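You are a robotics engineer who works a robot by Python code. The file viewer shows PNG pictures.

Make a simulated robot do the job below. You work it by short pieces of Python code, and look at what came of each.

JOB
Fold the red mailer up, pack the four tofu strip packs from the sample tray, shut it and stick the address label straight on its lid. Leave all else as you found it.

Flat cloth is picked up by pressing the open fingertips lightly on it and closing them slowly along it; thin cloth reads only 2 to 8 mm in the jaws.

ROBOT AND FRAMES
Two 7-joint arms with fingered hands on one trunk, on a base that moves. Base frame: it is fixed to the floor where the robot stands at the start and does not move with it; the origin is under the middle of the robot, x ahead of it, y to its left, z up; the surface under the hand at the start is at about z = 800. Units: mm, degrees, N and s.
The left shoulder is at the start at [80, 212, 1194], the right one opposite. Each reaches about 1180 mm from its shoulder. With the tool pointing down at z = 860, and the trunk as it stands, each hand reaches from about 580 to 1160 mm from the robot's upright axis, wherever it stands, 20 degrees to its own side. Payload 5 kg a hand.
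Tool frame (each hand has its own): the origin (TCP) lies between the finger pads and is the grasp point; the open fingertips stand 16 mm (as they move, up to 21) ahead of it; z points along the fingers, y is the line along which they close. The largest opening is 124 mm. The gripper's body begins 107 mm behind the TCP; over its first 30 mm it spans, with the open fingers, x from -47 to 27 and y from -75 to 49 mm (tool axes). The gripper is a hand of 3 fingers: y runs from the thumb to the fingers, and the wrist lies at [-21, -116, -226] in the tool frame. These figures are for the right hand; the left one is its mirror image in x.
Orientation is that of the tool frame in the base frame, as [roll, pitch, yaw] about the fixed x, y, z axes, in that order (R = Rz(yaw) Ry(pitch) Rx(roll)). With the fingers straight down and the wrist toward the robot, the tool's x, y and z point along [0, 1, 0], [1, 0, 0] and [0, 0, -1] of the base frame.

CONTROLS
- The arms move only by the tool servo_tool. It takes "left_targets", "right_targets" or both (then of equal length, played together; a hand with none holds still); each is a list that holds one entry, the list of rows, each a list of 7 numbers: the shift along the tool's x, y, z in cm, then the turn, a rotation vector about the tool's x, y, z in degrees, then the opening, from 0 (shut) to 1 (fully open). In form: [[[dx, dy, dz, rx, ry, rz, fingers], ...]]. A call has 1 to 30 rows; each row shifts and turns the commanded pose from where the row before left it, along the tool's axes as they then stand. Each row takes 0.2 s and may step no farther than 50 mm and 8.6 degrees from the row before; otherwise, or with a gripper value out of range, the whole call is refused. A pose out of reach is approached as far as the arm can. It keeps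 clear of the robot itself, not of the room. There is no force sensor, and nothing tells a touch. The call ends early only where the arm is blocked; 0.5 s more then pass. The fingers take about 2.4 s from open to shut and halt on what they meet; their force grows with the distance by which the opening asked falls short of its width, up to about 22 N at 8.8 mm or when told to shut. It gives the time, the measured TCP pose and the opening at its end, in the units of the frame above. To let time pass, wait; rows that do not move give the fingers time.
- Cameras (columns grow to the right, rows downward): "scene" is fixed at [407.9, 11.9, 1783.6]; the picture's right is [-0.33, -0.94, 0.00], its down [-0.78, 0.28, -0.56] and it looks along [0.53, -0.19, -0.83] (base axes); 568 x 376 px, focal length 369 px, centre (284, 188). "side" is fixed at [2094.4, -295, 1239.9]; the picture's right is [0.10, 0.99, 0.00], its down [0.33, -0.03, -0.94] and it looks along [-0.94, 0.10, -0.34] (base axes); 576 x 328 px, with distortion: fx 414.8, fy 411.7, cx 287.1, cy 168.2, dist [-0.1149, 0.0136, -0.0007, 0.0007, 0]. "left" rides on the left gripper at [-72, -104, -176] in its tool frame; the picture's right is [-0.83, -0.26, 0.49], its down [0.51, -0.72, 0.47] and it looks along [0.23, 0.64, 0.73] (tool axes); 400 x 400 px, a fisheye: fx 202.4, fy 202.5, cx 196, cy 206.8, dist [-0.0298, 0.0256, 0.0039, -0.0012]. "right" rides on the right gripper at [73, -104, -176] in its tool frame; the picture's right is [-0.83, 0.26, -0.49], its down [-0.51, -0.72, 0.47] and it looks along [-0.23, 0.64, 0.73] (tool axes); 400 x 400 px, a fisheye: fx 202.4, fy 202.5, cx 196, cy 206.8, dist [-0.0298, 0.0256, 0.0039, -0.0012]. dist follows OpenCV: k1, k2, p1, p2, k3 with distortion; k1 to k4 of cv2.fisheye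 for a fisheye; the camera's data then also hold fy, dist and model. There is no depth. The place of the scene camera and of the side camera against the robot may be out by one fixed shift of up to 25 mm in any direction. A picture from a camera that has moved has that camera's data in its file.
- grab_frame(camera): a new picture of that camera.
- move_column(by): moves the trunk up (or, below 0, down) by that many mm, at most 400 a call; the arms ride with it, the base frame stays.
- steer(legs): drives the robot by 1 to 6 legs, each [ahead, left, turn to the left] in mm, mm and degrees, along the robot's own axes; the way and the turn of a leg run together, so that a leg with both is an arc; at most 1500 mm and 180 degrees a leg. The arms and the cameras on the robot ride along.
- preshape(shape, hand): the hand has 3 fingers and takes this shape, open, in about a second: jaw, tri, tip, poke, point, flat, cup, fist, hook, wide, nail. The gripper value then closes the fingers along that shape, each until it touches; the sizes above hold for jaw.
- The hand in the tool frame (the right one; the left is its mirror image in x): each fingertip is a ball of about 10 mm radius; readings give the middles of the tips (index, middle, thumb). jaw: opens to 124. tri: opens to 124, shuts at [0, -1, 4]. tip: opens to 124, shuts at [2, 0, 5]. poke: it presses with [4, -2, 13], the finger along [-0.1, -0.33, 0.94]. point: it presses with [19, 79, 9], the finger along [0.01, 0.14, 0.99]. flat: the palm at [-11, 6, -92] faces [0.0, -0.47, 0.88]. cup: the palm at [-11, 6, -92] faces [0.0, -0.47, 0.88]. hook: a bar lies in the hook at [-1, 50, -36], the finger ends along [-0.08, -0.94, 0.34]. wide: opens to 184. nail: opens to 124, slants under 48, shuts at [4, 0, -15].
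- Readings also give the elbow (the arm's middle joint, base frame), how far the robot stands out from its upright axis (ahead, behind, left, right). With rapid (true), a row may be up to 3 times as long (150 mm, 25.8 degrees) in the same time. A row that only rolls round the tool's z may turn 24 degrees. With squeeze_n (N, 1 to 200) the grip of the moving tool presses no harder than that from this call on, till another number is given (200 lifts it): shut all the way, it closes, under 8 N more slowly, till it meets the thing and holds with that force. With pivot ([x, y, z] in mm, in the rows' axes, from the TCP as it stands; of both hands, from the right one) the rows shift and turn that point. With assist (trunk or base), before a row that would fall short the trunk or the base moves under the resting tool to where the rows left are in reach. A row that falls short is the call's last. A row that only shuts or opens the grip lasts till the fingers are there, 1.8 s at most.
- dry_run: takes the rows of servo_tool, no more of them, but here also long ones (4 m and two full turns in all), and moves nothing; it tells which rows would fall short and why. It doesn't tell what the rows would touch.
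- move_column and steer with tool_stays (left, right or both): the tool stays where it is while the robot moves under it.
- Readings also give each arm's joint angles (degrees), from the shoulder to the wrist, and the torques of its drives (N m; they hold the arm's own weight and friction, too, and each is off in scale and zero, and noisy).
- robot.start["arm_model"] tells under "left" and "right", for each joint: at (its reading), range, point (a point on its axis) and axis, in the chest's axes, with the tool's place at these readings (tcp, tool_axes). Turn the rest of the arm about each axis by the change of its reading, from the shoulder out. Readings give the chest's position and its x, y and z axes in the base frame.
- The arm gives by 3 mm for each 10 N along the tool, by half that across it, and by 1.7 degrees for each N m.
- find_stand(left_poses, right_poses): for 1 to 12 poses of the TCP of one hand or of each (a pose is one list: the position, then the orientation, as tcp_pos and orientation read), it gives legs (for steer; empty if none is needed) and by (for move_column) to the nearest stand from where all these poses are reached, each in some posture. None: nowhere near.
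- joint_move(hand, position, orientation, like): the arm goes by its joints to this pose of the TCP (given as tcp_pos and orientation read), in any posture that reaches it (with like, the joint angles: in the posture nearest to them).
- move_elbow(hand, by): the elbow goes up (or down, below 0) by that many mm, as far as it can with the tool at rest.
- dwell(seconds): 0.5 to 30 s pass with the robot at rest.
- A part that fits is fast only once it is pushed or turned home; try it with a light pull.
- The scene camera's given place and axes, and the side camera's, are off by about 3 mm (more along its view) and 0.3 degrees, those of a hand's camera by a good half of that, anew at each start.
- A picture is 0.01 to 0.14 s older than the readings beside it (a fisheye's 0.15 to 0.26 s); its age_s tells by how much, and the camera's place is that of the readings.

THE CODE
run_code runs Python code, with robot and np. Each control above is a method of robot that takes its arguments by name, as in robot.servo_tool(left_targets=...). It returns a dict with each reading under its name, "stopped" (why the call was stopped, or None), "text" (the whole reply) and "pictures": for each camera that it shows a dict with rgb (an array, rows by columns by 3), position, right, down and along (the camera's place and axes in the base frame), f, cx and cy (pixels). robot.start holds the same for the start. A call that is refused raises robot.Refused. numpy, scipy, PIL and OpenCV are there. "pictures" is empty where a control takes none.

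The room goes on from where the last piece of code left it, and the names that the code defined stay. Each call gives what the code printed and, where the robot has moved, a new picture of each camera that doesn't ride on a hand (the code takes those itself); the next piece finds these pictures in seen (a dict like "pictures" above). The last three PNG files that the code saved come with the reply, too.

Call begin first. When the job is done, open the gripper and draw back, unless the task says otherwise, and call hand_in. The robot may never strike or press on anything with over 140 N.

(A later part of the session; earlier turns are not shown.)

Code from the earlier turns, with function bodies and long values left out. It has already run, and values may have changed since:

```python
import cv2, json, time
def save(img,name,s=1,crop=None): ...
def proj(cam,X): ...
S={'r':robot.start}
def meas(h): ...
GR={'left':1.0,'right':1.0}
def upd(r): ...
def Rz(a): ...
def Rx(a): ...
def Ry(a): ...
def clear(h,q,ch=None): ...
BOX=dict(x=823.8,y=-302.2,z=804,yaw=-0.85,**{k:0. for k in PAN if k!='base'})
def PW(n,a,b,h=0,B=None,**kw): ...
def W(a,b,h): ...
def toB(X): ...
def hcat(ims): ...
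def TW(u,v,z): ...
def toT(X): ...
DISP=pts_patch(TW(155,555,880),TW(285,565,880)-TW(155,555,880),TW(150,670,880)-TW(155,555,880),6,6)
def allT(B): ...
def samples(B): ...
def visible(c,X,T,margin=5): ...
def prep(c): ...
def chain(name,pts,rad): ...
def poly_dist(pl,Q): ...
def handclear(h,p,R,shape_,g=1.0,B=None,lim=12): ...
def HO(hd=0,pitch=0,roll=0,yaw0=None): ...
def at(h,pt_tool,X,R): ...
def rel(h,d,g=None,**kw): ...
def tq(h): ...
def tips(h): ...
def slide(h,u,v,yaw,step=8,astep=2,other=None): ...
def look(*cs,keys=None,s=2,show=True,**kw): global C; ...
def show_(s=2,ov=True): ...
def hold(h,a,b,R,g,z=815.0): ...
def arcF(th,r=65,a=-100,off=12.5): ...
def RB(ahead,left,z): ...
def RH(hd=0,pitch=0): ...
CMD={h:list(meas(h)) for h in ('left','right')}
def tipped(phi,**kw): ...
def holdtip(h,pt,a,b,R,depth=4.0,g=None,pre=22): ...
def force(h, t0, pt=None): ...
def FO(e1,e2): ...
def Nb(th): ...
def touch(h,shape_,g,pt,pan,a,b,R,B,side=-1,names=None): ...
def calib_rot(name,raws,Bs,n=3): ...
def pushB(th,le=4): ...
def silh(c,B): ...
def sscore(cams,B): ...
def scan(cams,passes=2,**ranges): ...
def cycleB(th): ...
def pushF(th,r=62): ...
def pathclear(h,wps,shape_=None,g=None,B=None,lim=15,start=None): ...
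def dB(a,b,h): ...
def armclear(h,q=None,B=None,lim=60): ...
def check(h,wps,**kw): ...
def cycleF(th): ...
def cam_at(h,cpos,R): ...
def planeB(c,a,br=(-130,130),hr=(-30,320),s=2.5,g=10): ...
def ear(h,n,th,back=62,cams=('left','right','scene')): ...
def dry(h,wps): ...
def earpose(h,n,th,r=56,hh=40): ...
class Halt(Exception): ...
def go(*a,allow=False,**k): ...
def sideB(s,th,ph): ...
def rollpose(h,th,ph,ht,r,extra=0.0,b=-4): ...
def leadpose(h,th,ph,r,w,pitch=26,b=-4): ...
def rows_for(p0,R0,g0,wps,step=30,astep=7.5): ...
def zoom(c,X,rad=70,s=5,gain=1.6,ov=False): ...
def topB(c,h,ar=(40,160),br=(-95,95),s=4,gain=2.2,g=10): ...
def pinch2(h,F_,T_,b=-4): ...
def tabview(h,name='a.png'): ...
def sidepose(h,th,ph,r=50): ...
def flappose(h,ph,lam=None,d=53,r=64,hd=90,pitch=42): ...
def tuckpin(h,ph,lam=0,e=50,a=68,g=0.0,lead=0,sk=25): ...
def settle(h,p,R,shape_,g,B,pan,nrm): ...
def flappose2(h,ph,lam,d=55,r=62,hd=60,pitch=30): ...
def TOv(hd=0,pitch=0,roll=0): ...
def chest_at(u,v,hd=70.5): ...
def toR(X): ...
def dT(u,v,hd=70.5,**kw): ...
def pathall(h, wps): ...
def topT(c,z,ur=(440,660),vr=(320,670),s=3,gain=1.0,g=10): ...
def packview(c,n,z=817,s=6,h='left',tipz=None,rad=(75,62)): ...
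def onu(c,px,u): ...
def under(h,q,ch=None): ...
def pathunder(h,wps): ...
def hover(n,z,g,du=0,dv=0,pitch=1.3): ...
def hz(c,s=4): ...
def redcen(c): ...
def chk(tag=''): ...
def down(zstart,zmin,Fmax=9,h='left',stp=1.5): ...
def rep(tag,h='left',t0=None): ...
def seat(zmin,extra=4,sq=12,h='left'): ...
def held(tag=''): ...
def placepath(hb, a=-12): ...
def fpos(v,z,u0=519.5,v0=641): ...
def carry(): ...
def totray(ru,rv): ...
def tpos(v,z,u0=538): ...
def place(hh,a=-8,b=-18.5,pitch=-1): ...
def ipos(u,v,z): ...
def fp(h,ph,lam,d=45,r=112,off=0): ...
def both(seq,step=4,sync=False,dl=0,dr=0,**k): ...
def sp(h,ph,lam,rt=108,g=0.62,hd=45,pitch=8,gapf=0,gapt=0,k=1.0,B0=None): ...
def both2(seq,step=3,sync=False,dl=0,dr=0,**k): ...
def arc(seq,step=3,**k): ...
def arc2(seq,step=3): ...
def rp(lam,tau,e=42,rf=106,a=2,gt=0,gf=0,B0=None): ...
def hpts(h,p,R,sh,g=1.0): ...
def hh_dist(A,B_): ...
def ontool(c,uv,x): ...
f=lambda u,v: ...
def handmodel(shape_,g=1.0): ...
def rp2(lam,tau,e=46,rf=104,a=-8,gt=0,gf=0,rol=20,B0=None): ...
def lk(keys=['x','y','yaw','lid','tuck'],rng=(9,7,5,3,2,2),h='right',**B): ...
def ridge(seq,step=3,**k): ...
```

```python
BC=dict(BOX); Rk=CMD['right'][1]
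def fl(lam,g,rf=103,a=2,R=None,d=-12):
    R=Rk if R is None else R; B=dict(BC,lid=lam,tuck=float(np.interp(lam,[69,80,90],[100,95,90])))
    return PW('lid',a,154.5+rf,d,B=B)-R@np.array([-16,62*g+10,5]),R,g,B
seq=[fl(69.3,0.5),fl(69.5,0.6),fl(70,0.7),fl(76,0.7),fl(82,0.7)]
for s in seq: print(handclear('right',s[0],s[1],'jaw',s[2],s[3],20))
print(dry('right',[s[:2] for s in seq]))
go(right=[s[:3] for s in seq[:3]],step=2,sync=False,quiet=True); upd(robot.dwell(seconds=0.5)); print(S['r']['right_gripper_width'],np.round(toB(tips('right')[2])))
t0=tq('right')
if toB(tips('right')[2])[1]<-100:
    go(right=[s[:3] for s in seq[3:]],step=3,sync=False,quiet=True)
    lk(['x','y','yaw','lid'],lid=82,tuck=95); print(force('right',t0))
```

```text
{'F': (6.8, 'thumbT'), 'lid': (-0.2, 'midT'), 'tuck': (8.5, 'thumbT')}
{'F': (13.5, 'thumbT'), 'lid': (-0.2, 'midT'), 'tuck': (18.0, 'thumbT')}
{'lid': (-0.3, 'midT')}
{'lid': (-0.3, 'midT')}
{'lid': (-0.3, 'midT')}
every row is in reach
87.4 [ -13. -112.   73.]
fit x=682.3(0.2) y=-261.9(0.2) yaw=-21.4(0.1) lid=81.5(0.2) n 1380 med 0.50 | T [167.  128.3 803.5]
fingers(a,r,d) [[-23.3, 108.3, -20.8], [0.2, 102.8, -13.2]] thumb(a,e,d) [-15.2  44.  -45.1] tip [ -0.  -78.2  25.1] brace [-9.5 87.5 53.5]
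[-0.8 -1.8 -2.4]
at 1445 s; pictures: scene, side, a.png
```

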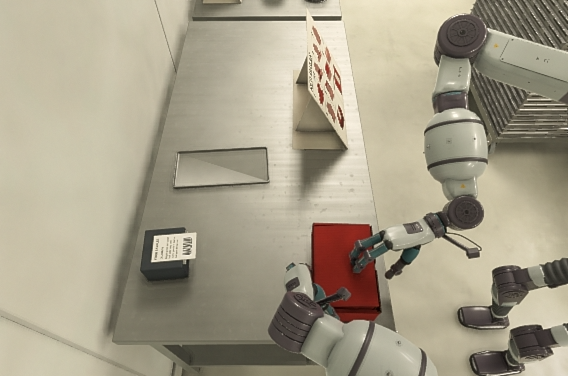

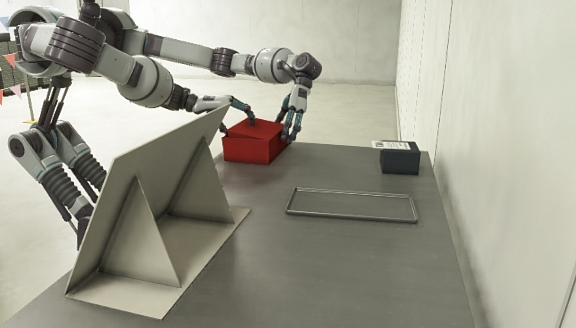

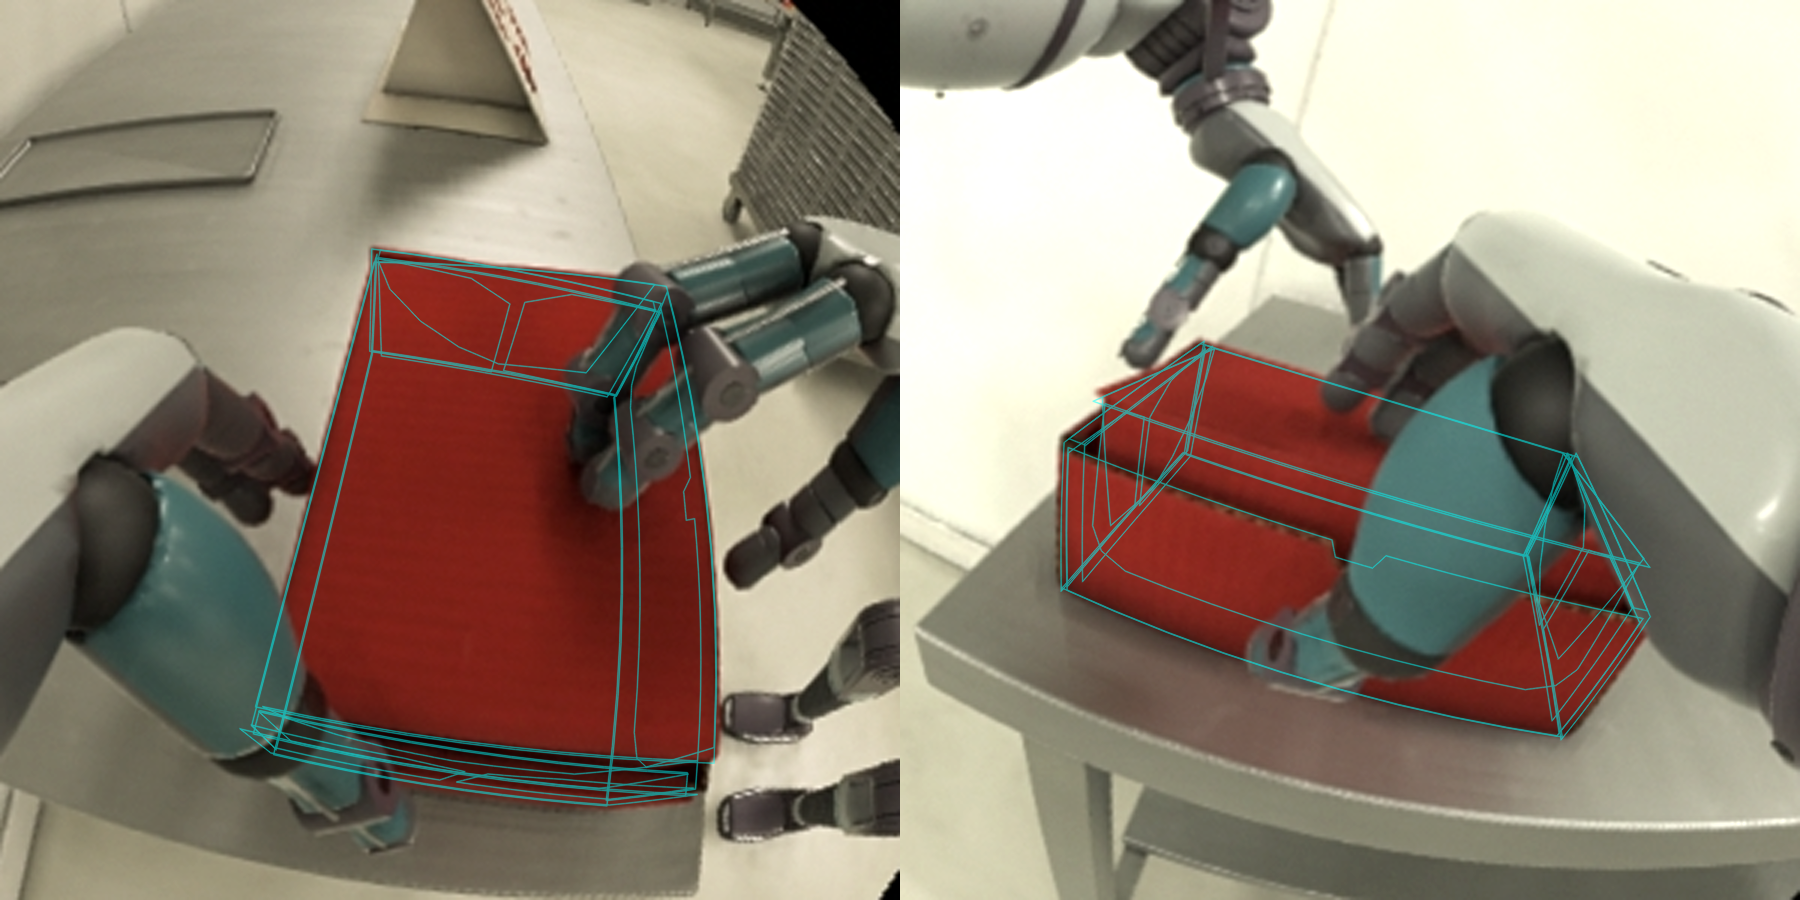

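```python
rel('left',dB(0,8,4),step=3)
for lam in (85,88,90,91.5,93):
    go(right=[fl(lam,0.7,rf=105)[:3]],step=2,sync=False,quiet=True)
    F=force('right',t0,tips('right')[1]); print(lam,'mid tip',np.round(toB(tips('right')[1]),1),'F',F,'err',np.round(meas('right')[0]-CMD['right'][0],1))
    if F[2]<-12: break
upd(robot.dwell(seconds=2))
lk(['x','y','yaw','lid'],lid=90,tuck=90)
```

```text
85 mid tip [  0.3 -26.2  97.4] F [-0.1 -1.4 -2.1] err [-0.1  1.6  0.8]
88 mid tip [ -1.7 -27.   92.7] F [-0.3 -3.7 -0.2] err [-1.9  2.4  1.6]
90 mid tip [ -1.1 -27.9  89. ] F [-0.6 -5.6 -0.7] err [-0.7  2.3  0.9]
91.5 mid tip [ -0.5 -29.   85.6] F [ 0.1 -1.3 -3.1] err [-0.6  1.6  1.6]
93 mid tip [ -1.  -29.9  85.1] F [-0.5 -1.5 -5.6] err [-1.5 -0.1  2.6]
fit x=682.6(0.1) y=-263.1(0.2) yaw=-21.2(0.1) lid=89.6(0.1) n 1603 med 0.49 | T [167.8 127.2 803.5]
fingers(a,r,d) [[-24.5, 109.7, -17.7], [-2.3, 104.9, -8.9]] thumb(a,e,d) [-16.7  39.4 -50.7] tip [  0.  -75.6   3.7] brace [-8.7 93.7 57.5]
at 1453 s; pictures: scene, side, a.png
```

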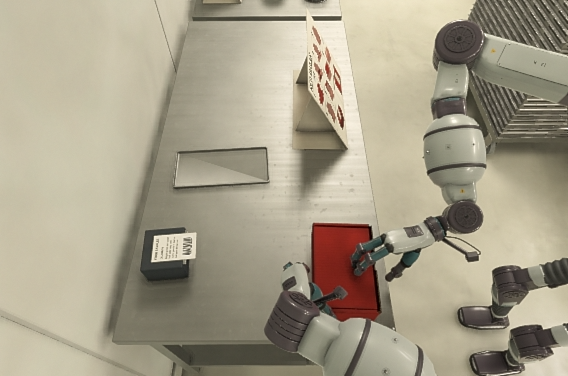

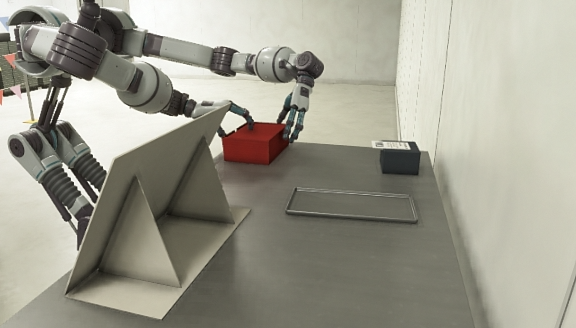

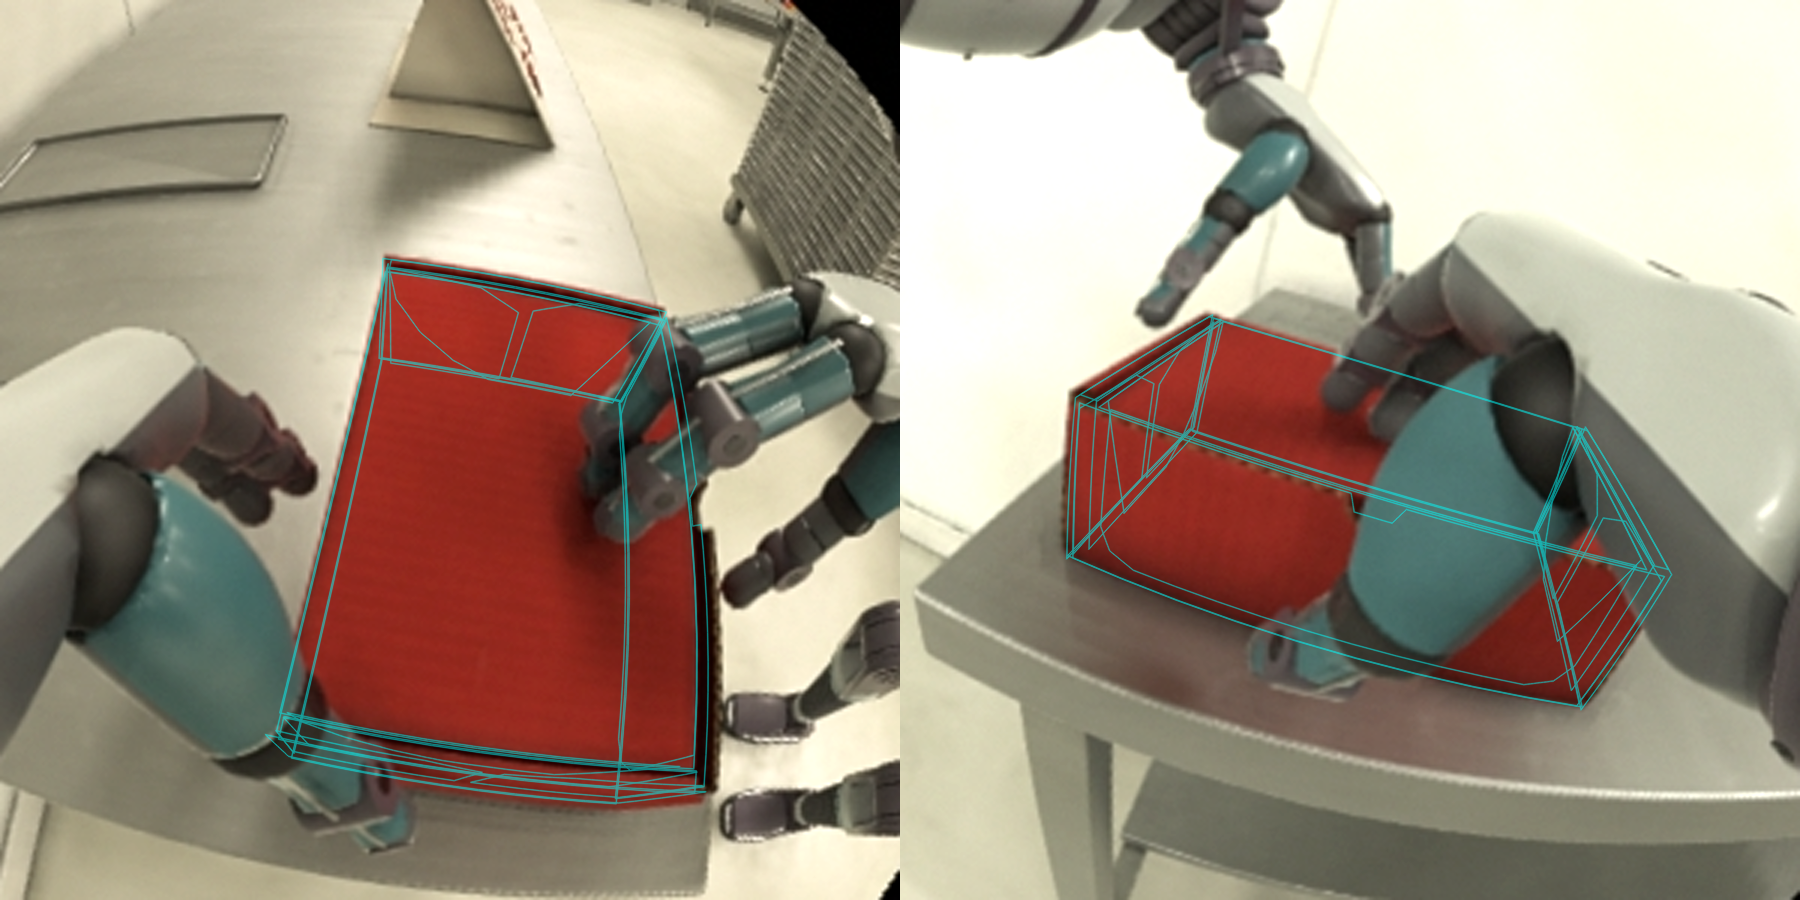

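```python
go(right=[fl(94.3,0.7,rf=105)[:3]],step=2,sync=False,quiet=True)
print('mid tip',np.round(toB(tips('right')[1]),1),'F',force('right',t0,tips('right')[1]))
upd(robot.dwell(seconds=12))
print('mid tip',np.round(toB(tips('right')[1]),1),'F',force('right',t0,tips('right')[1]))
rel('right',(0,0,32),step=2.5)
lk(['x','y','yaw','lid'],lid=88,tuck=90)
upd(robot.dwell(seconds=5))
lk(['x','y','yaw','lid'])
```

```text
mid tip [ -1.5 -26.4  85.1] F [-0.4 -3.5 -8. ]
mid tip [ -0.7 -26.3  84.8] F [-0.5 -2.6 -8.8]
fit x=679.8(0.1) y=-261.6(0.1) yaw=-21.4(0.1) lid=89.8(0.1) n 1659 med 0.49 | T [164.6 127.8 803.5]
fingers(a,r,d) [[-21.4, 108.6, -42.8], [0.8, 104.7, -33.2]] thumb(a,e,d) [-13.   12.7 -50.6] tip [ -0.  -75.3   3.2] brace [-5.8 94.5 56.6]
fit x=679.9(0.1) y=-261.6(0.1) yaw=-21.4(0.1) lid=89.8(0.1) n 1668 med 0.49 | T [164.7 127.8 803.5]
fingers(a,r,d) [[-21.5, 108.6, -42.7], [0.7, 104.7, -33.2]] thumb(a,e,d) [-13.1  12.8 -50.6] tip [ -0.  -75.4   3.3] brace [-5.9 94.4 56.5]
at 1474 s; pictures: scene, side, a.png
```

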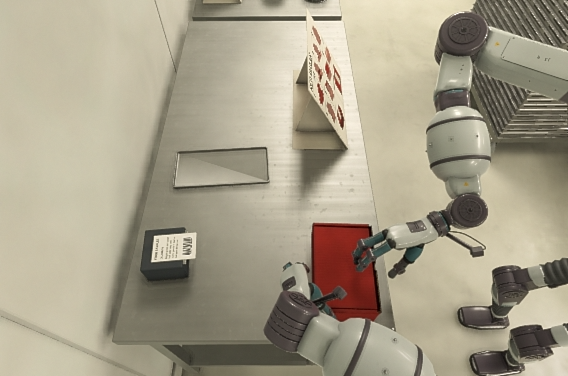

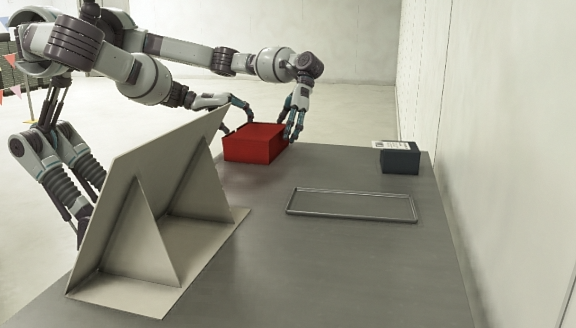

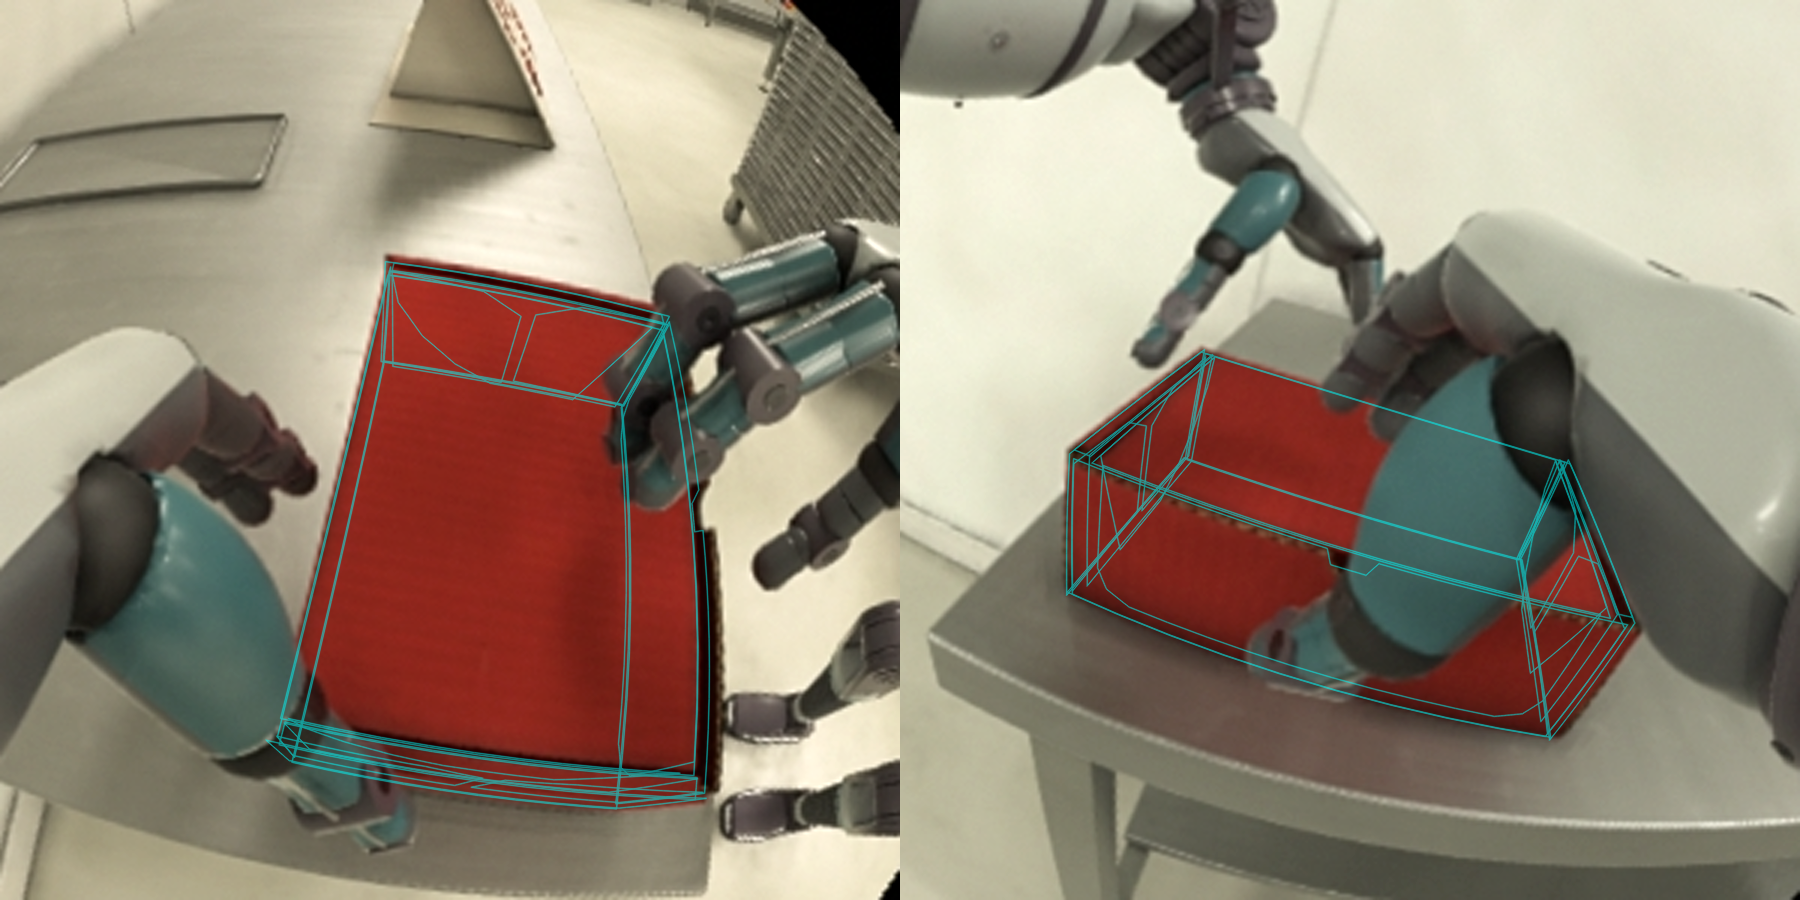

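```python
pl,Rl_=CMD['left']; pr,Rr_=CMD['right']
wl=[(pl+dB(-10,10,90),Rl_),(W(-150,40,215),HO(-25,8))]
wr=[(pr+dB(0,-10,60),Rr_),(W(170,-70,200),HO(35,20))]
pathall('left',wl); pathall('right',wr)
go(left=wl,right=wr,step=14,astep=5)
look('left','right','scene','side',keys=['x','y','yaw','lid','F','B','sL','sR'],show=False,commit=False)
save(hcat([cv2.resize(C['left']['rgb'],None,fx=2.3,fy=2.3,interpolation=cv2.INTER_CUBIC),cv2.resize(C['right']['rgb'],None,fx=2.3,fy=2.3,interpolation=cv2.INTER_CUBIC)]),'a.png')
save(hcat([topB(C['left'],79,(-135,135),(-100,100),3.3,1.3),topB(C['right'],79,(-135,135),(-100,100),3.3,1.3)]),'b.png')
```

```text
left arm-box [] room {'card': (457, 'fing'), 'wall': (403, 'wrist'), 'disp': (293, 'hand'), 'table': (154, 'hand')} hand-box {'B': (8.1, 'indexT', 0), 'lid': (11.6, 'indexT', 0), 'eBL': (18.6, 'thumbT', 0), 'dL': (19.5, 'thumbT', 0), 'sL': (11.8, 'thumbT', 0), 'pL': (11.9, 'thumbT', 0), 'iL': (19.1, 'thumbT', 0)} | every row is in reach
right arm-box [] room {'card': (273, 'hand'), 'wall': (615, 'fing'), 'disp': (548, 'hand'), 'table': (159, 'hand')} hand-box {'F': (36.8, 'thumbT', 0), 'lid': (34.4, 'midT', 0)} | every row is in reach
left at [ 554.4 -169.  1019.3] err [-0.4  0.7  0.8] ang 0.2 w 121.9 q [107.  49. -68. 104.  64. -62.  28.]
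right at [ 812.7 -388.  1003.8] err [-0.   0.7  0.3] ang 0.2 w 86.4 q [-15. 125.  33. 126.  31. -21.  81.]
fit x=682.2(0.2) y=-260.3(0.4) yaw=-21.4(0.1) lid=87.3(0.4) F=89.5(0.4) B=93.2(0.3) sL=88.4(0.3) sR=91.7(0.3) n 2234 med 0.49 | T [166.5 129.7 803.5]
at 1479 s; pictures: scene, side, a.png, b.png
```

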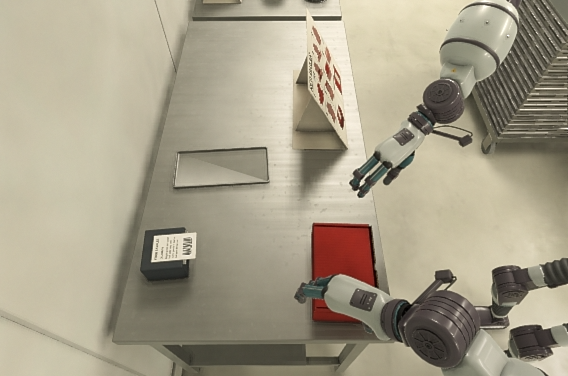

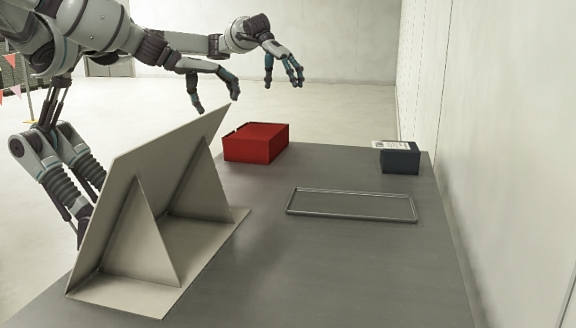

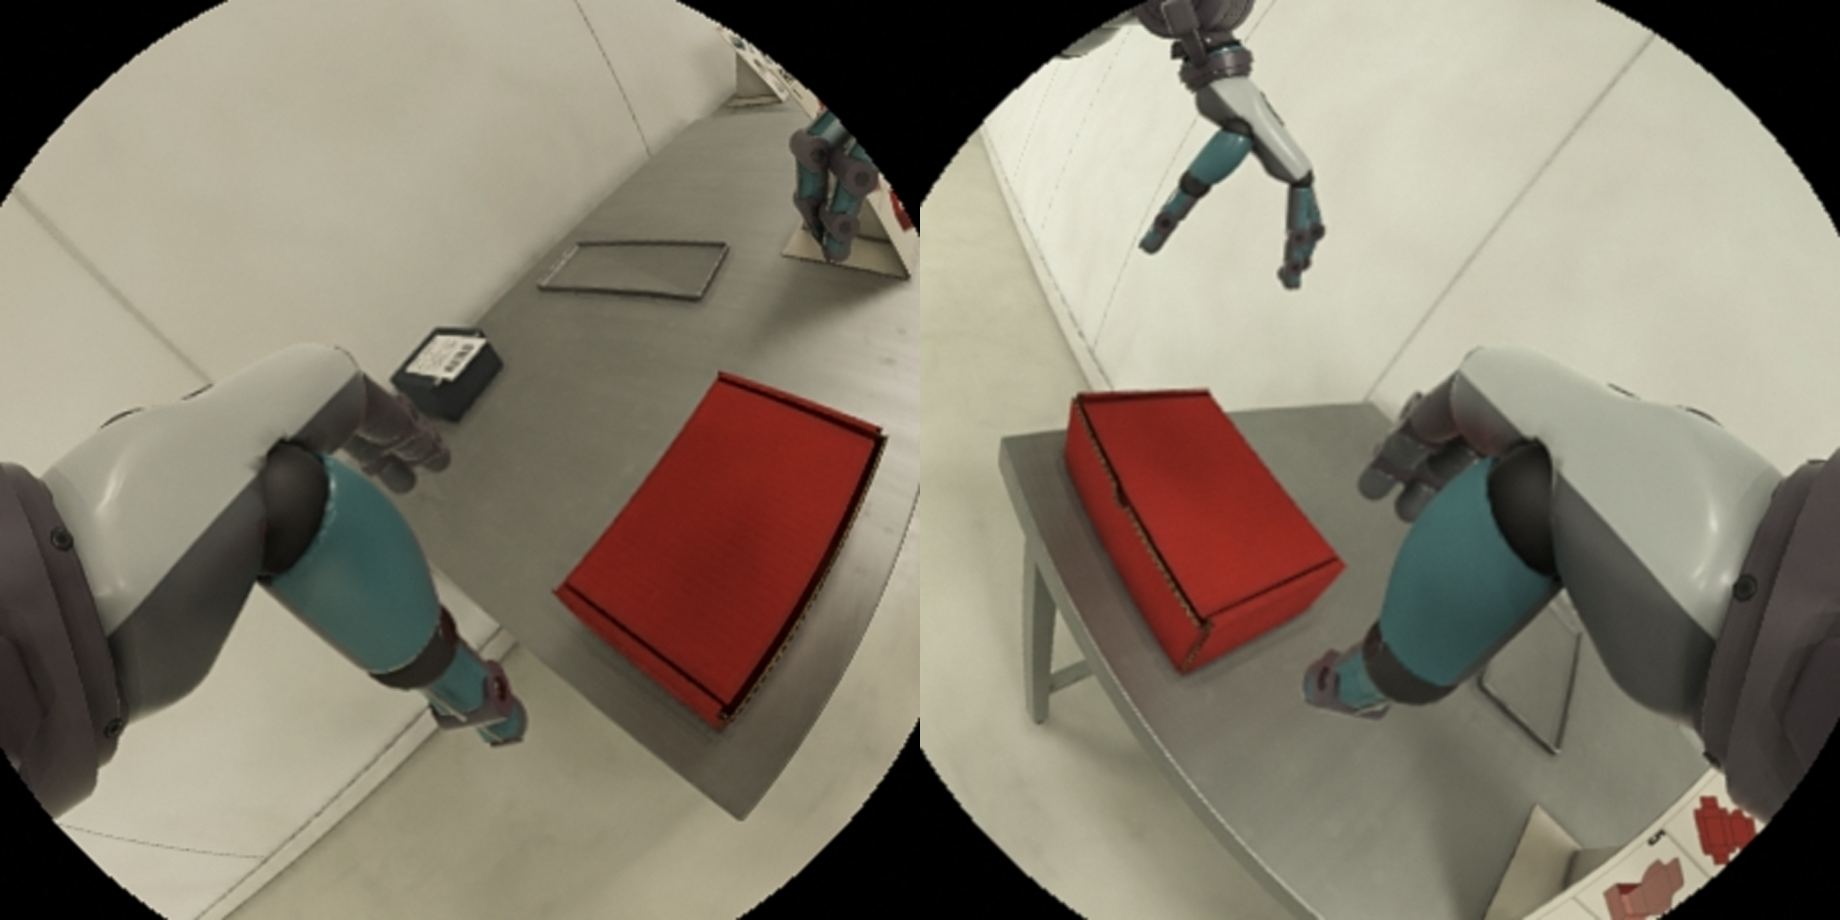

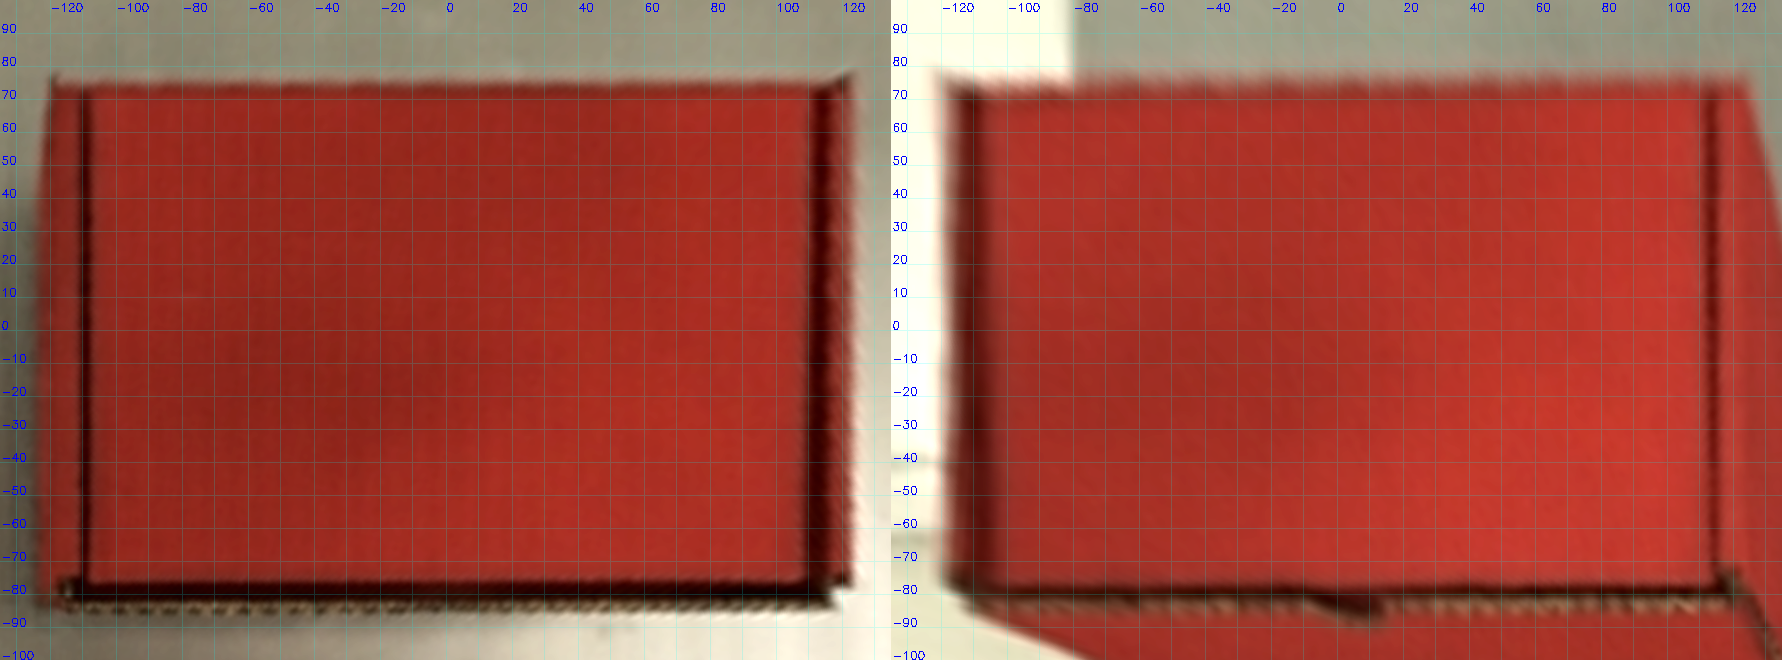

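```python
dT(165,-480); upd(robot.dwell(seconds=0.8))
print(toT(meas('left')[0]),toT(meas('right')[0]))
wl=[(TW(150,560,985),TOv(-5,5))]; wr=[(TW(370,460,915),TOv(50,40))]
pathall('left',wl); pathall('right',wr)
```

```text
base [ 165. -480.] 70.5 []
[  14.7  343.8 1018.8] [ 330.1  223.1 1004.6]
left arm-box [] room {'card': (448, 'cam'), 'wall': (96, 'fing'), 'disp': (172, 'hand'), 'table': (248, 'hand')} hand-box {} | every row is in reach
right arm-box [] room {'card': (-61, 'fore2'), 'wall': (224, 'fing'), 'disp': (199, 'hand'), 'table': (144, 'hand')} hand-box {} | every row is in reach
at 1482 s; pictures: scene, side
```

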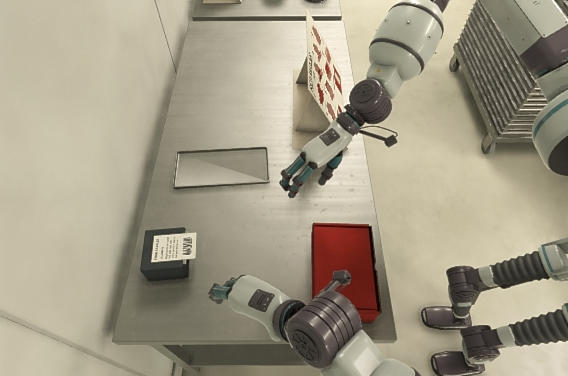

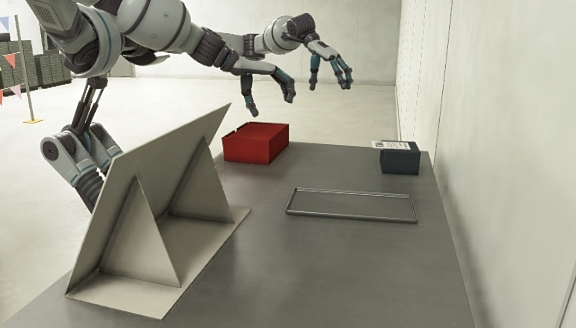

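```python
print(clear('right',np.array(S['r']['right_joint angles'])), DISP)
wl=[(TW(140,555,960),TOv(-5,5),0.3)]; pathall('left',wl); go(left=wl,step=20)
look('left','scene','side',show=False); D1=C['left']
save(cv2.resize(C['left']['rgb'],None,fx=2.3,fy=2.3,interpolation=cv2.INTER_CUBIC),'a.png')
save(topT(C['left'],880,(120,320),(490,700),4.5,1.0),'b.png')
save(hcat([cv2.resize(C['side']['rgb'][120:190,355:435],None,fx=11,fy=11,interpolation=cv2.INTER_CUBIC),cv2.resize(C['scene']['rgb'][215:285,130:210],None,fx=11,fy=11,interpolation=cv2.INTER_CUBIC)]),'c.png')
```

```text
{'card': (188, 'wrist'), 'wall': (444, 'fing'), 'disp': (406, 'hand'), 'table': (259, 'hand')} [[813.5 144.4 880. ]
 [820.2 166.4 880. ]
 [827.  188.4 880. ]
 [833.7 210.4 880. ]
 [840.4 232.4 880. ]
 [847.2 254.4 880. ]
 [838.6 137.6 880. ]
 [845.4 159.6 880. ]
 [852.1 181.6 880. ]
 [858.9 203.6 880. ]
 [865.6 225.6 880. ]
 [872.3 247.6 880. ]
 [863.8 130.8 880. ]
 [870.6 152.8 880. ]
 [877.3 174.8 880. ]
 [884.  196.8 880. ]
 [890.8 218.8 880. ]
 [897.5 240.8 880. ]
 [889.  124.  880. ]
 [895.7 146.  880. ]
 [902.5 168.  880. ]
 [909.2 190.  880. ]
 [916.  212.  880. ]
 [922.7 234.  880. ]
 [914.2 117.2 880. ]
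 [920.9 139.2 880. ]
 [927.7 161.2 880. ]
 [934.4 183.2 880. ]
 [941.1 205.2 880. ]
 [947.9 227.2 880. ]
 [939.4 110.4 880. ]
 [946.1 132.4 880. ]
 [952.8 154.4 880. ]
 [959.6 176.4 880. ]
 [966.3 198.4 880. ]
 [973.  220.4 880. ]]
left arm-box [] room {'card': (450, 'cam'), 'wall': (101, 'fing'), 'disp': (149, 'hand'), 'table': (223, 'hand')} hand-box {} | every row is in reach
left at [796.9 150.5 960.2] err [-2.4  1.1  0.2] ang 0.1 w 37.7 q [111.  16. -73.  59.  49. -63.  39.]
at 1486 s; pictures: scene, side, a.png, b.png, c.png
```

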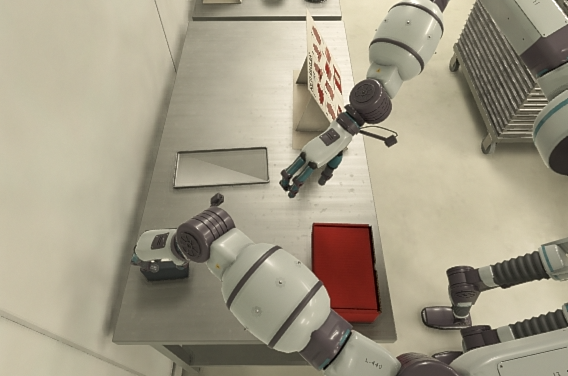

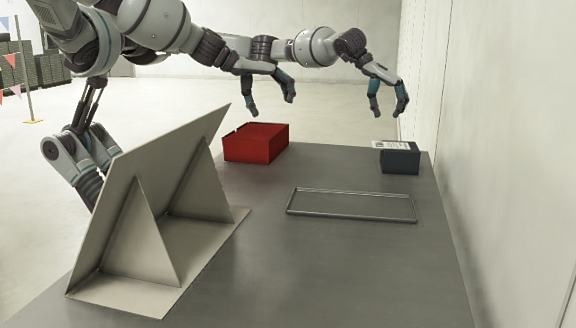

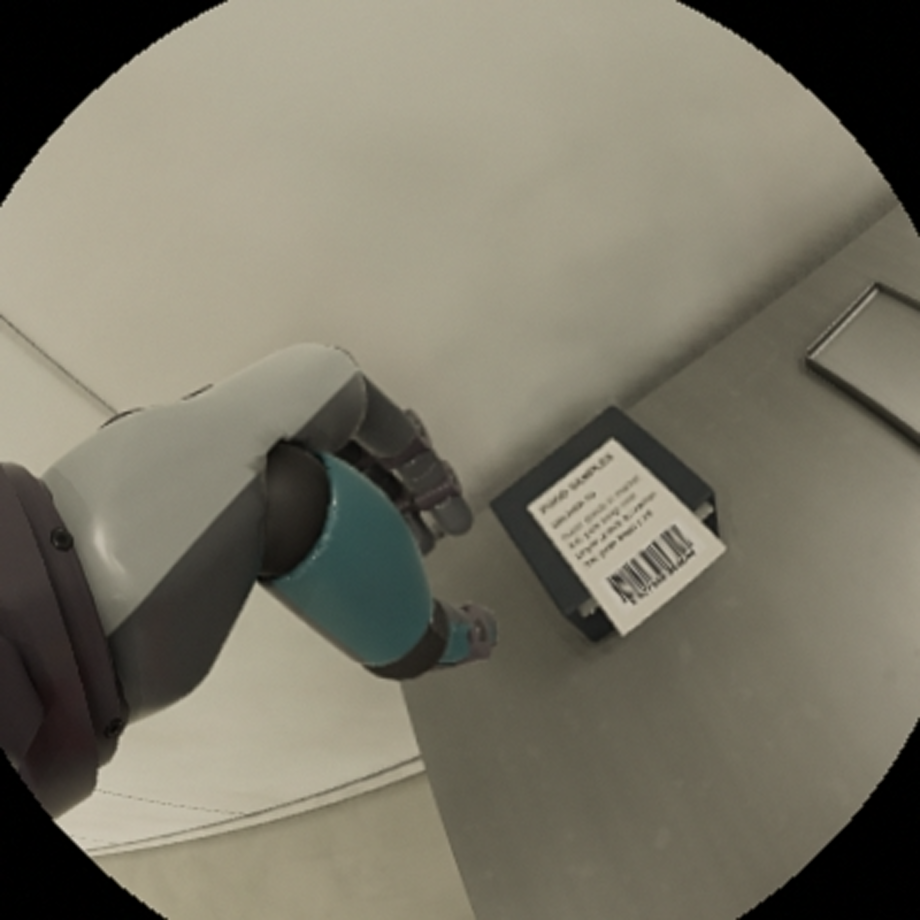

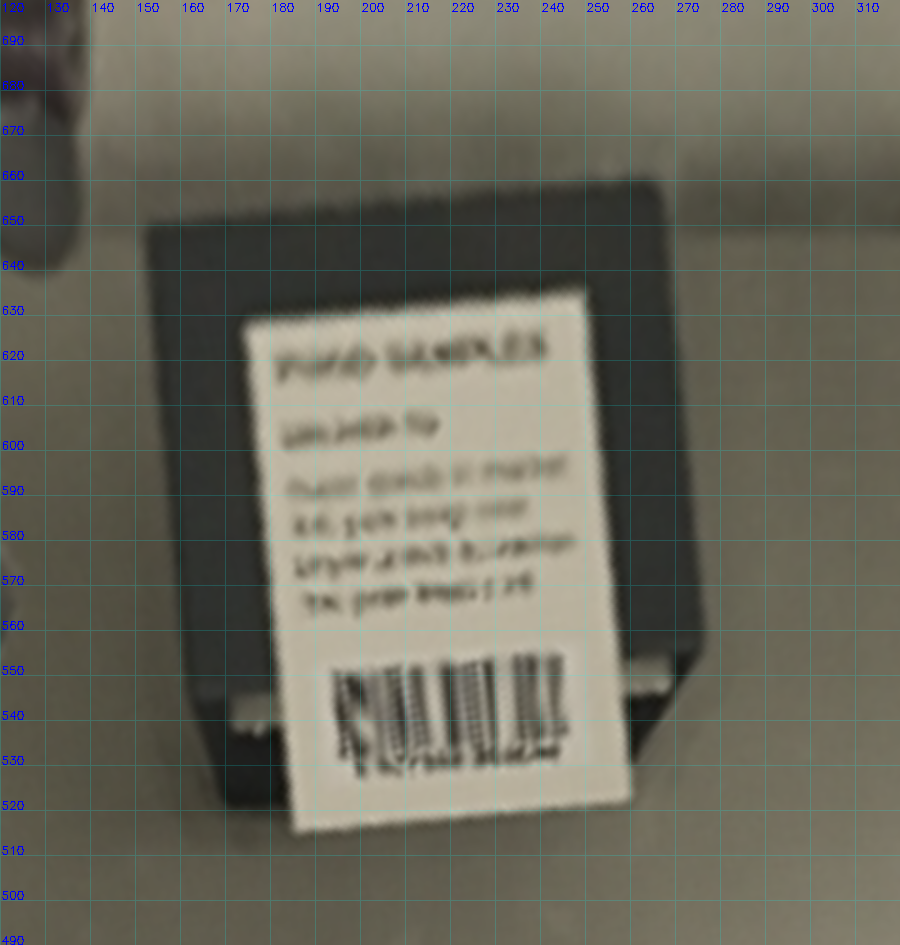

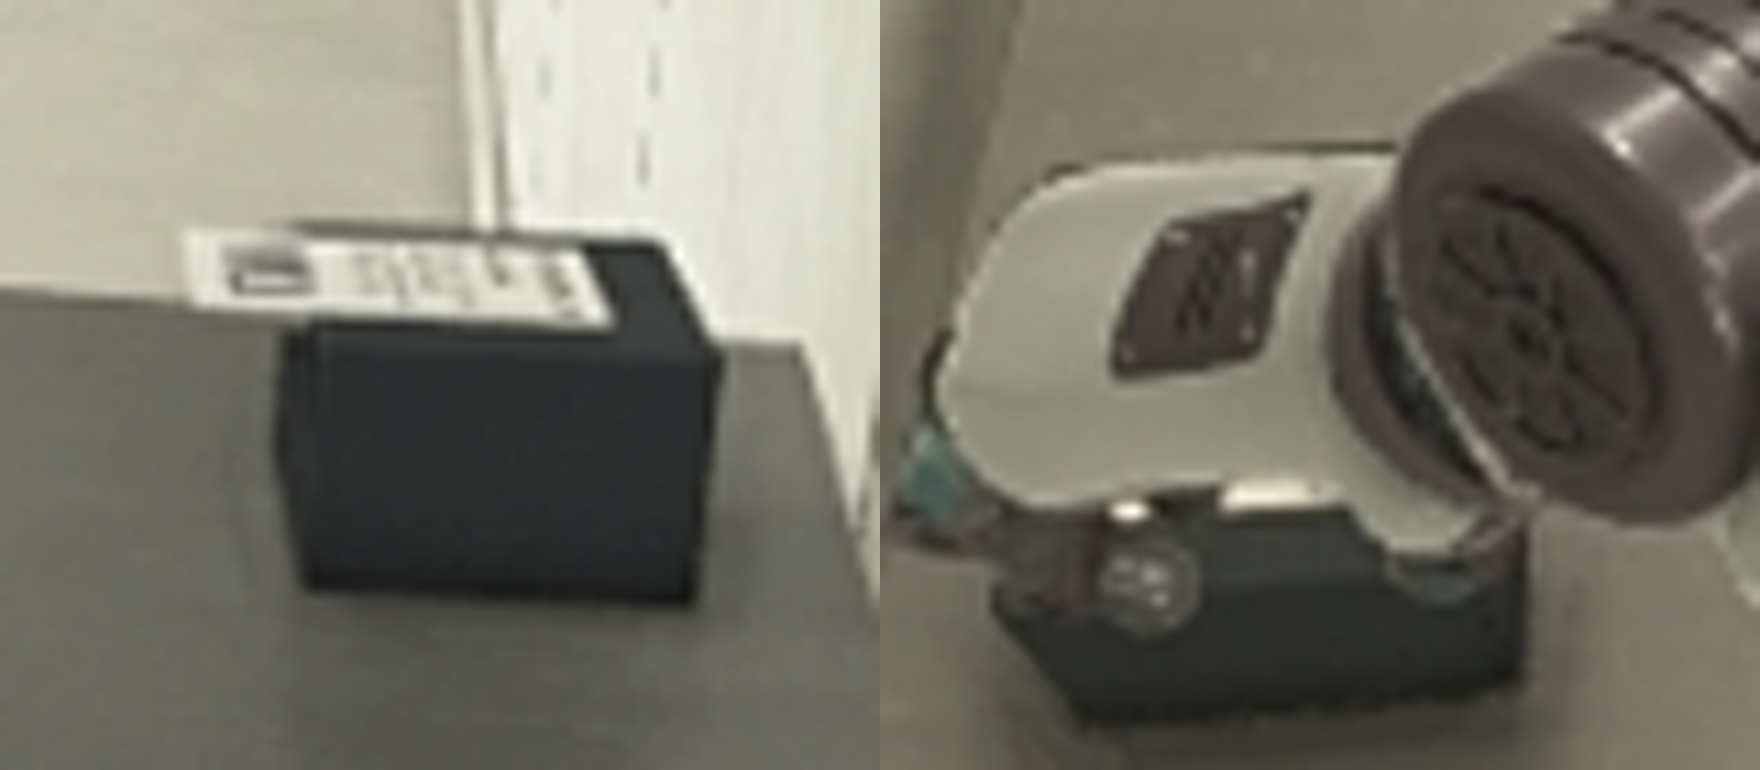

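```python
wl=[(TW(190,490,960),TOv(0,25),0.3),(TW(200,470,915),TOv(5,42),0.3)]; pathall('left',wl); go(left=wl,step=14,astep=5)
look('left','scene','side','right',show=False); D2=C['left']
from scipy.optimize import least_squares
from scipy.ndimage import map_coordinates
LAB=dict(u=216.,v=576.,z=880.,ang=5.3,w=75.,l=113.,tilt=0.,roll=0.)
def labT(L):
    R=Rz(-19.5+L['ang'])@Rx(L['tilt'])@Ry(L['roll']); return R,TW(L['u'],L['v'],L['z'])
def labpts(L,n=14):
    R,t=labT(L); k=np.array([(-1,-1),(1,-1),(1,1),(-1,1),(-1,-1)])*[L['w']/2,L['l']/2]; P=[];Dv=[];E=[]
    for i in range(4):
        for s in np.linspace(0.08,0.92,n): P.append(k[i]+(k[i+1]-k[i])*s); Dv.append((k[i+1]-k[i])/np.linalg.norm(k[i+1]-k[i])); E.append(i)
    P=np.c_[P,np.zeros(len(P))]; Dv=np.c_[Dv,np.zeros(len(Dv))]; return P@R.T+t,Dv@R.T,np.array(E)
def labfit(cams,keys,L,rng=(6,4,2.5,2),edges=(0,1,2,3),chan='l',thr=14):
    L=dict(L)
    for rg in rng:
        X,Dv,E=labpts(L); M=[]; ctr=labT(L)[1]
        for c in cams:
            im=c['rgb'].astype(np.float32); im=(im/255)**2.2; im=im.mean(2) if chan=='l' else im[...,1:].mean(2)
            uv=proj(c,X); tv=proj(c,X+Dv)-uv; nv=np.stack([-tv[:,1],tv[:,0]],1)/np.linalg.norm(tv,axis=1)[:,None]
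            nv*=np.sign(((uv-proj(c,ctr[None])[0])*nv).sum(1))[:,None]
            s=np.arange(-rg-1,rg+1.01,0.125); Pq=uv[:,None]+s[None,:,None]*nv[:,None]; g=map_coordinates(im,[Pq[...,1],Pq[...,0]],order=1,mode='nearest')
            e=g[:,:-16]-g[:,16:]; ss=s[8:-8]; j=e.argmax(1); ar=np.arange(len(j)); wq=np.maximum(e-0.6*e.max(1,keepdims=True),0)*(np.abs(ss[None]-ss[j][:,None])<1.5)
            sj=(wq*ss).sum(1)/np.maximum(wq.sum(1),1e-9); ok=(e[ar,j]>thr/255)&(j>0)&(j<len(ss)-1)&np.isin(E,edges)&(g[ar,j]>0.6*np.percentile(g[:,0],80))
            M.append((c,np.where(ok)[0],nv[ok],(uv+sj[:,None]*nv)[ok]))
        def f(x):
            Xx=labpts(dict(L,**dict(zip(keys,x))))[0]; return np.concatenate([((proj(c,Xx[i])-q)*n).sum(1) for c,i,n,q in M if len(i)]+[[(x[i]-L[k])/200 for i,k in enumerate(keys)]])
        so=least_squares(f,[L[k] for k in keys],loss='cauchy',f_scale=0.4+rg/8); L.update(zip(keys,map(float,so.x)))
    sd=np.sqrt(np.diag(np.linalg.inv(so.jac.T@so.jac)))*0.4
    print('lab',' '.join('%s=%.1f(%.1f)'%(k,L[k],d) for k,d in zip(keys,sd)),'n',[len(m[1]) for m in M],'med %.2f'%np.median(np.abs(so.fun))); return L
def labview(c,L,s=6,half=60,gain=1.1,line=True):
    R,t=labT(L); uv=proj(c,t[None])[0]; H_,W_=c['rgb'].shape[:2]; x0=int(np.clip(uv[0]-half,0,W_-2*half)); y0=int(np.clip(uv[1]-half,0,H_-2*half))
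    im=np.clip(cv2.resize(c['rgb'][y0:y0+2*half,x0:x0+2*half],None,fx=s,fy=s,interpolation=cv2.INTER_CUBIC).astype(np.float32)*gain,0,255).astype(np.uint8)
    if line:
        for q in (proj(c,labpts(L)[0])-[x0,y0]+0.5)*s-0.5: cv2.circle(im,(int(q[0]),int(q[1])),1,(255,0,0),-1)
    return im
LAB=labfit([D1,D2,C['scene'],C['side']],['u','v','z','ang','w','l','tilt'],LAB)
L2=labfit([D1,D2],['u','v','z','ang','w','l','tilt'],LAB)
save(hcat([labview(D1,L2,7),labview(D2,L2,7)]),'a.png')
save(cv2.resize(C['left']['rgb'],None,fx=2.3,fy=2.3,interpolation=cv2.INTER_CUBIC),'b.png')
```

```text
left arm-box [('sL', (55, 'fore2')), ('pL', (55, 'fore2'))] room {'card': (312, 'cam'), 'wall': (124, 'fing'), 'disp': (152, 'hand'), 'table': (132, 'fore2')} hand-box {} | every row is in reach
left at [827.9  48.6 914.7] err [ 0.4 -0.6 -0.3] ang 0.5 w 37.9 q [ 98.  22. -82.  90.  -9. -71.  87.]
lab u=217.9(0.1) v=576.3(0.2) z=876.4(0.1) ang=5.4(0.2) w=76.1(0.2) l=113.0(0.4) tilt=0.6(0.2) n [56, 55, 46, 55] med 0.26
lab u=217.6(0.1) v=577.0(0.2) z=876.1(0.2) ang=5.4(0.2) w=76.2(0.2) l=113.9(0.4) tilt=0.5(0.2) n [56, 55] med 0.08
at 1489 s; pictures: scene, side, a.png, b.png
```

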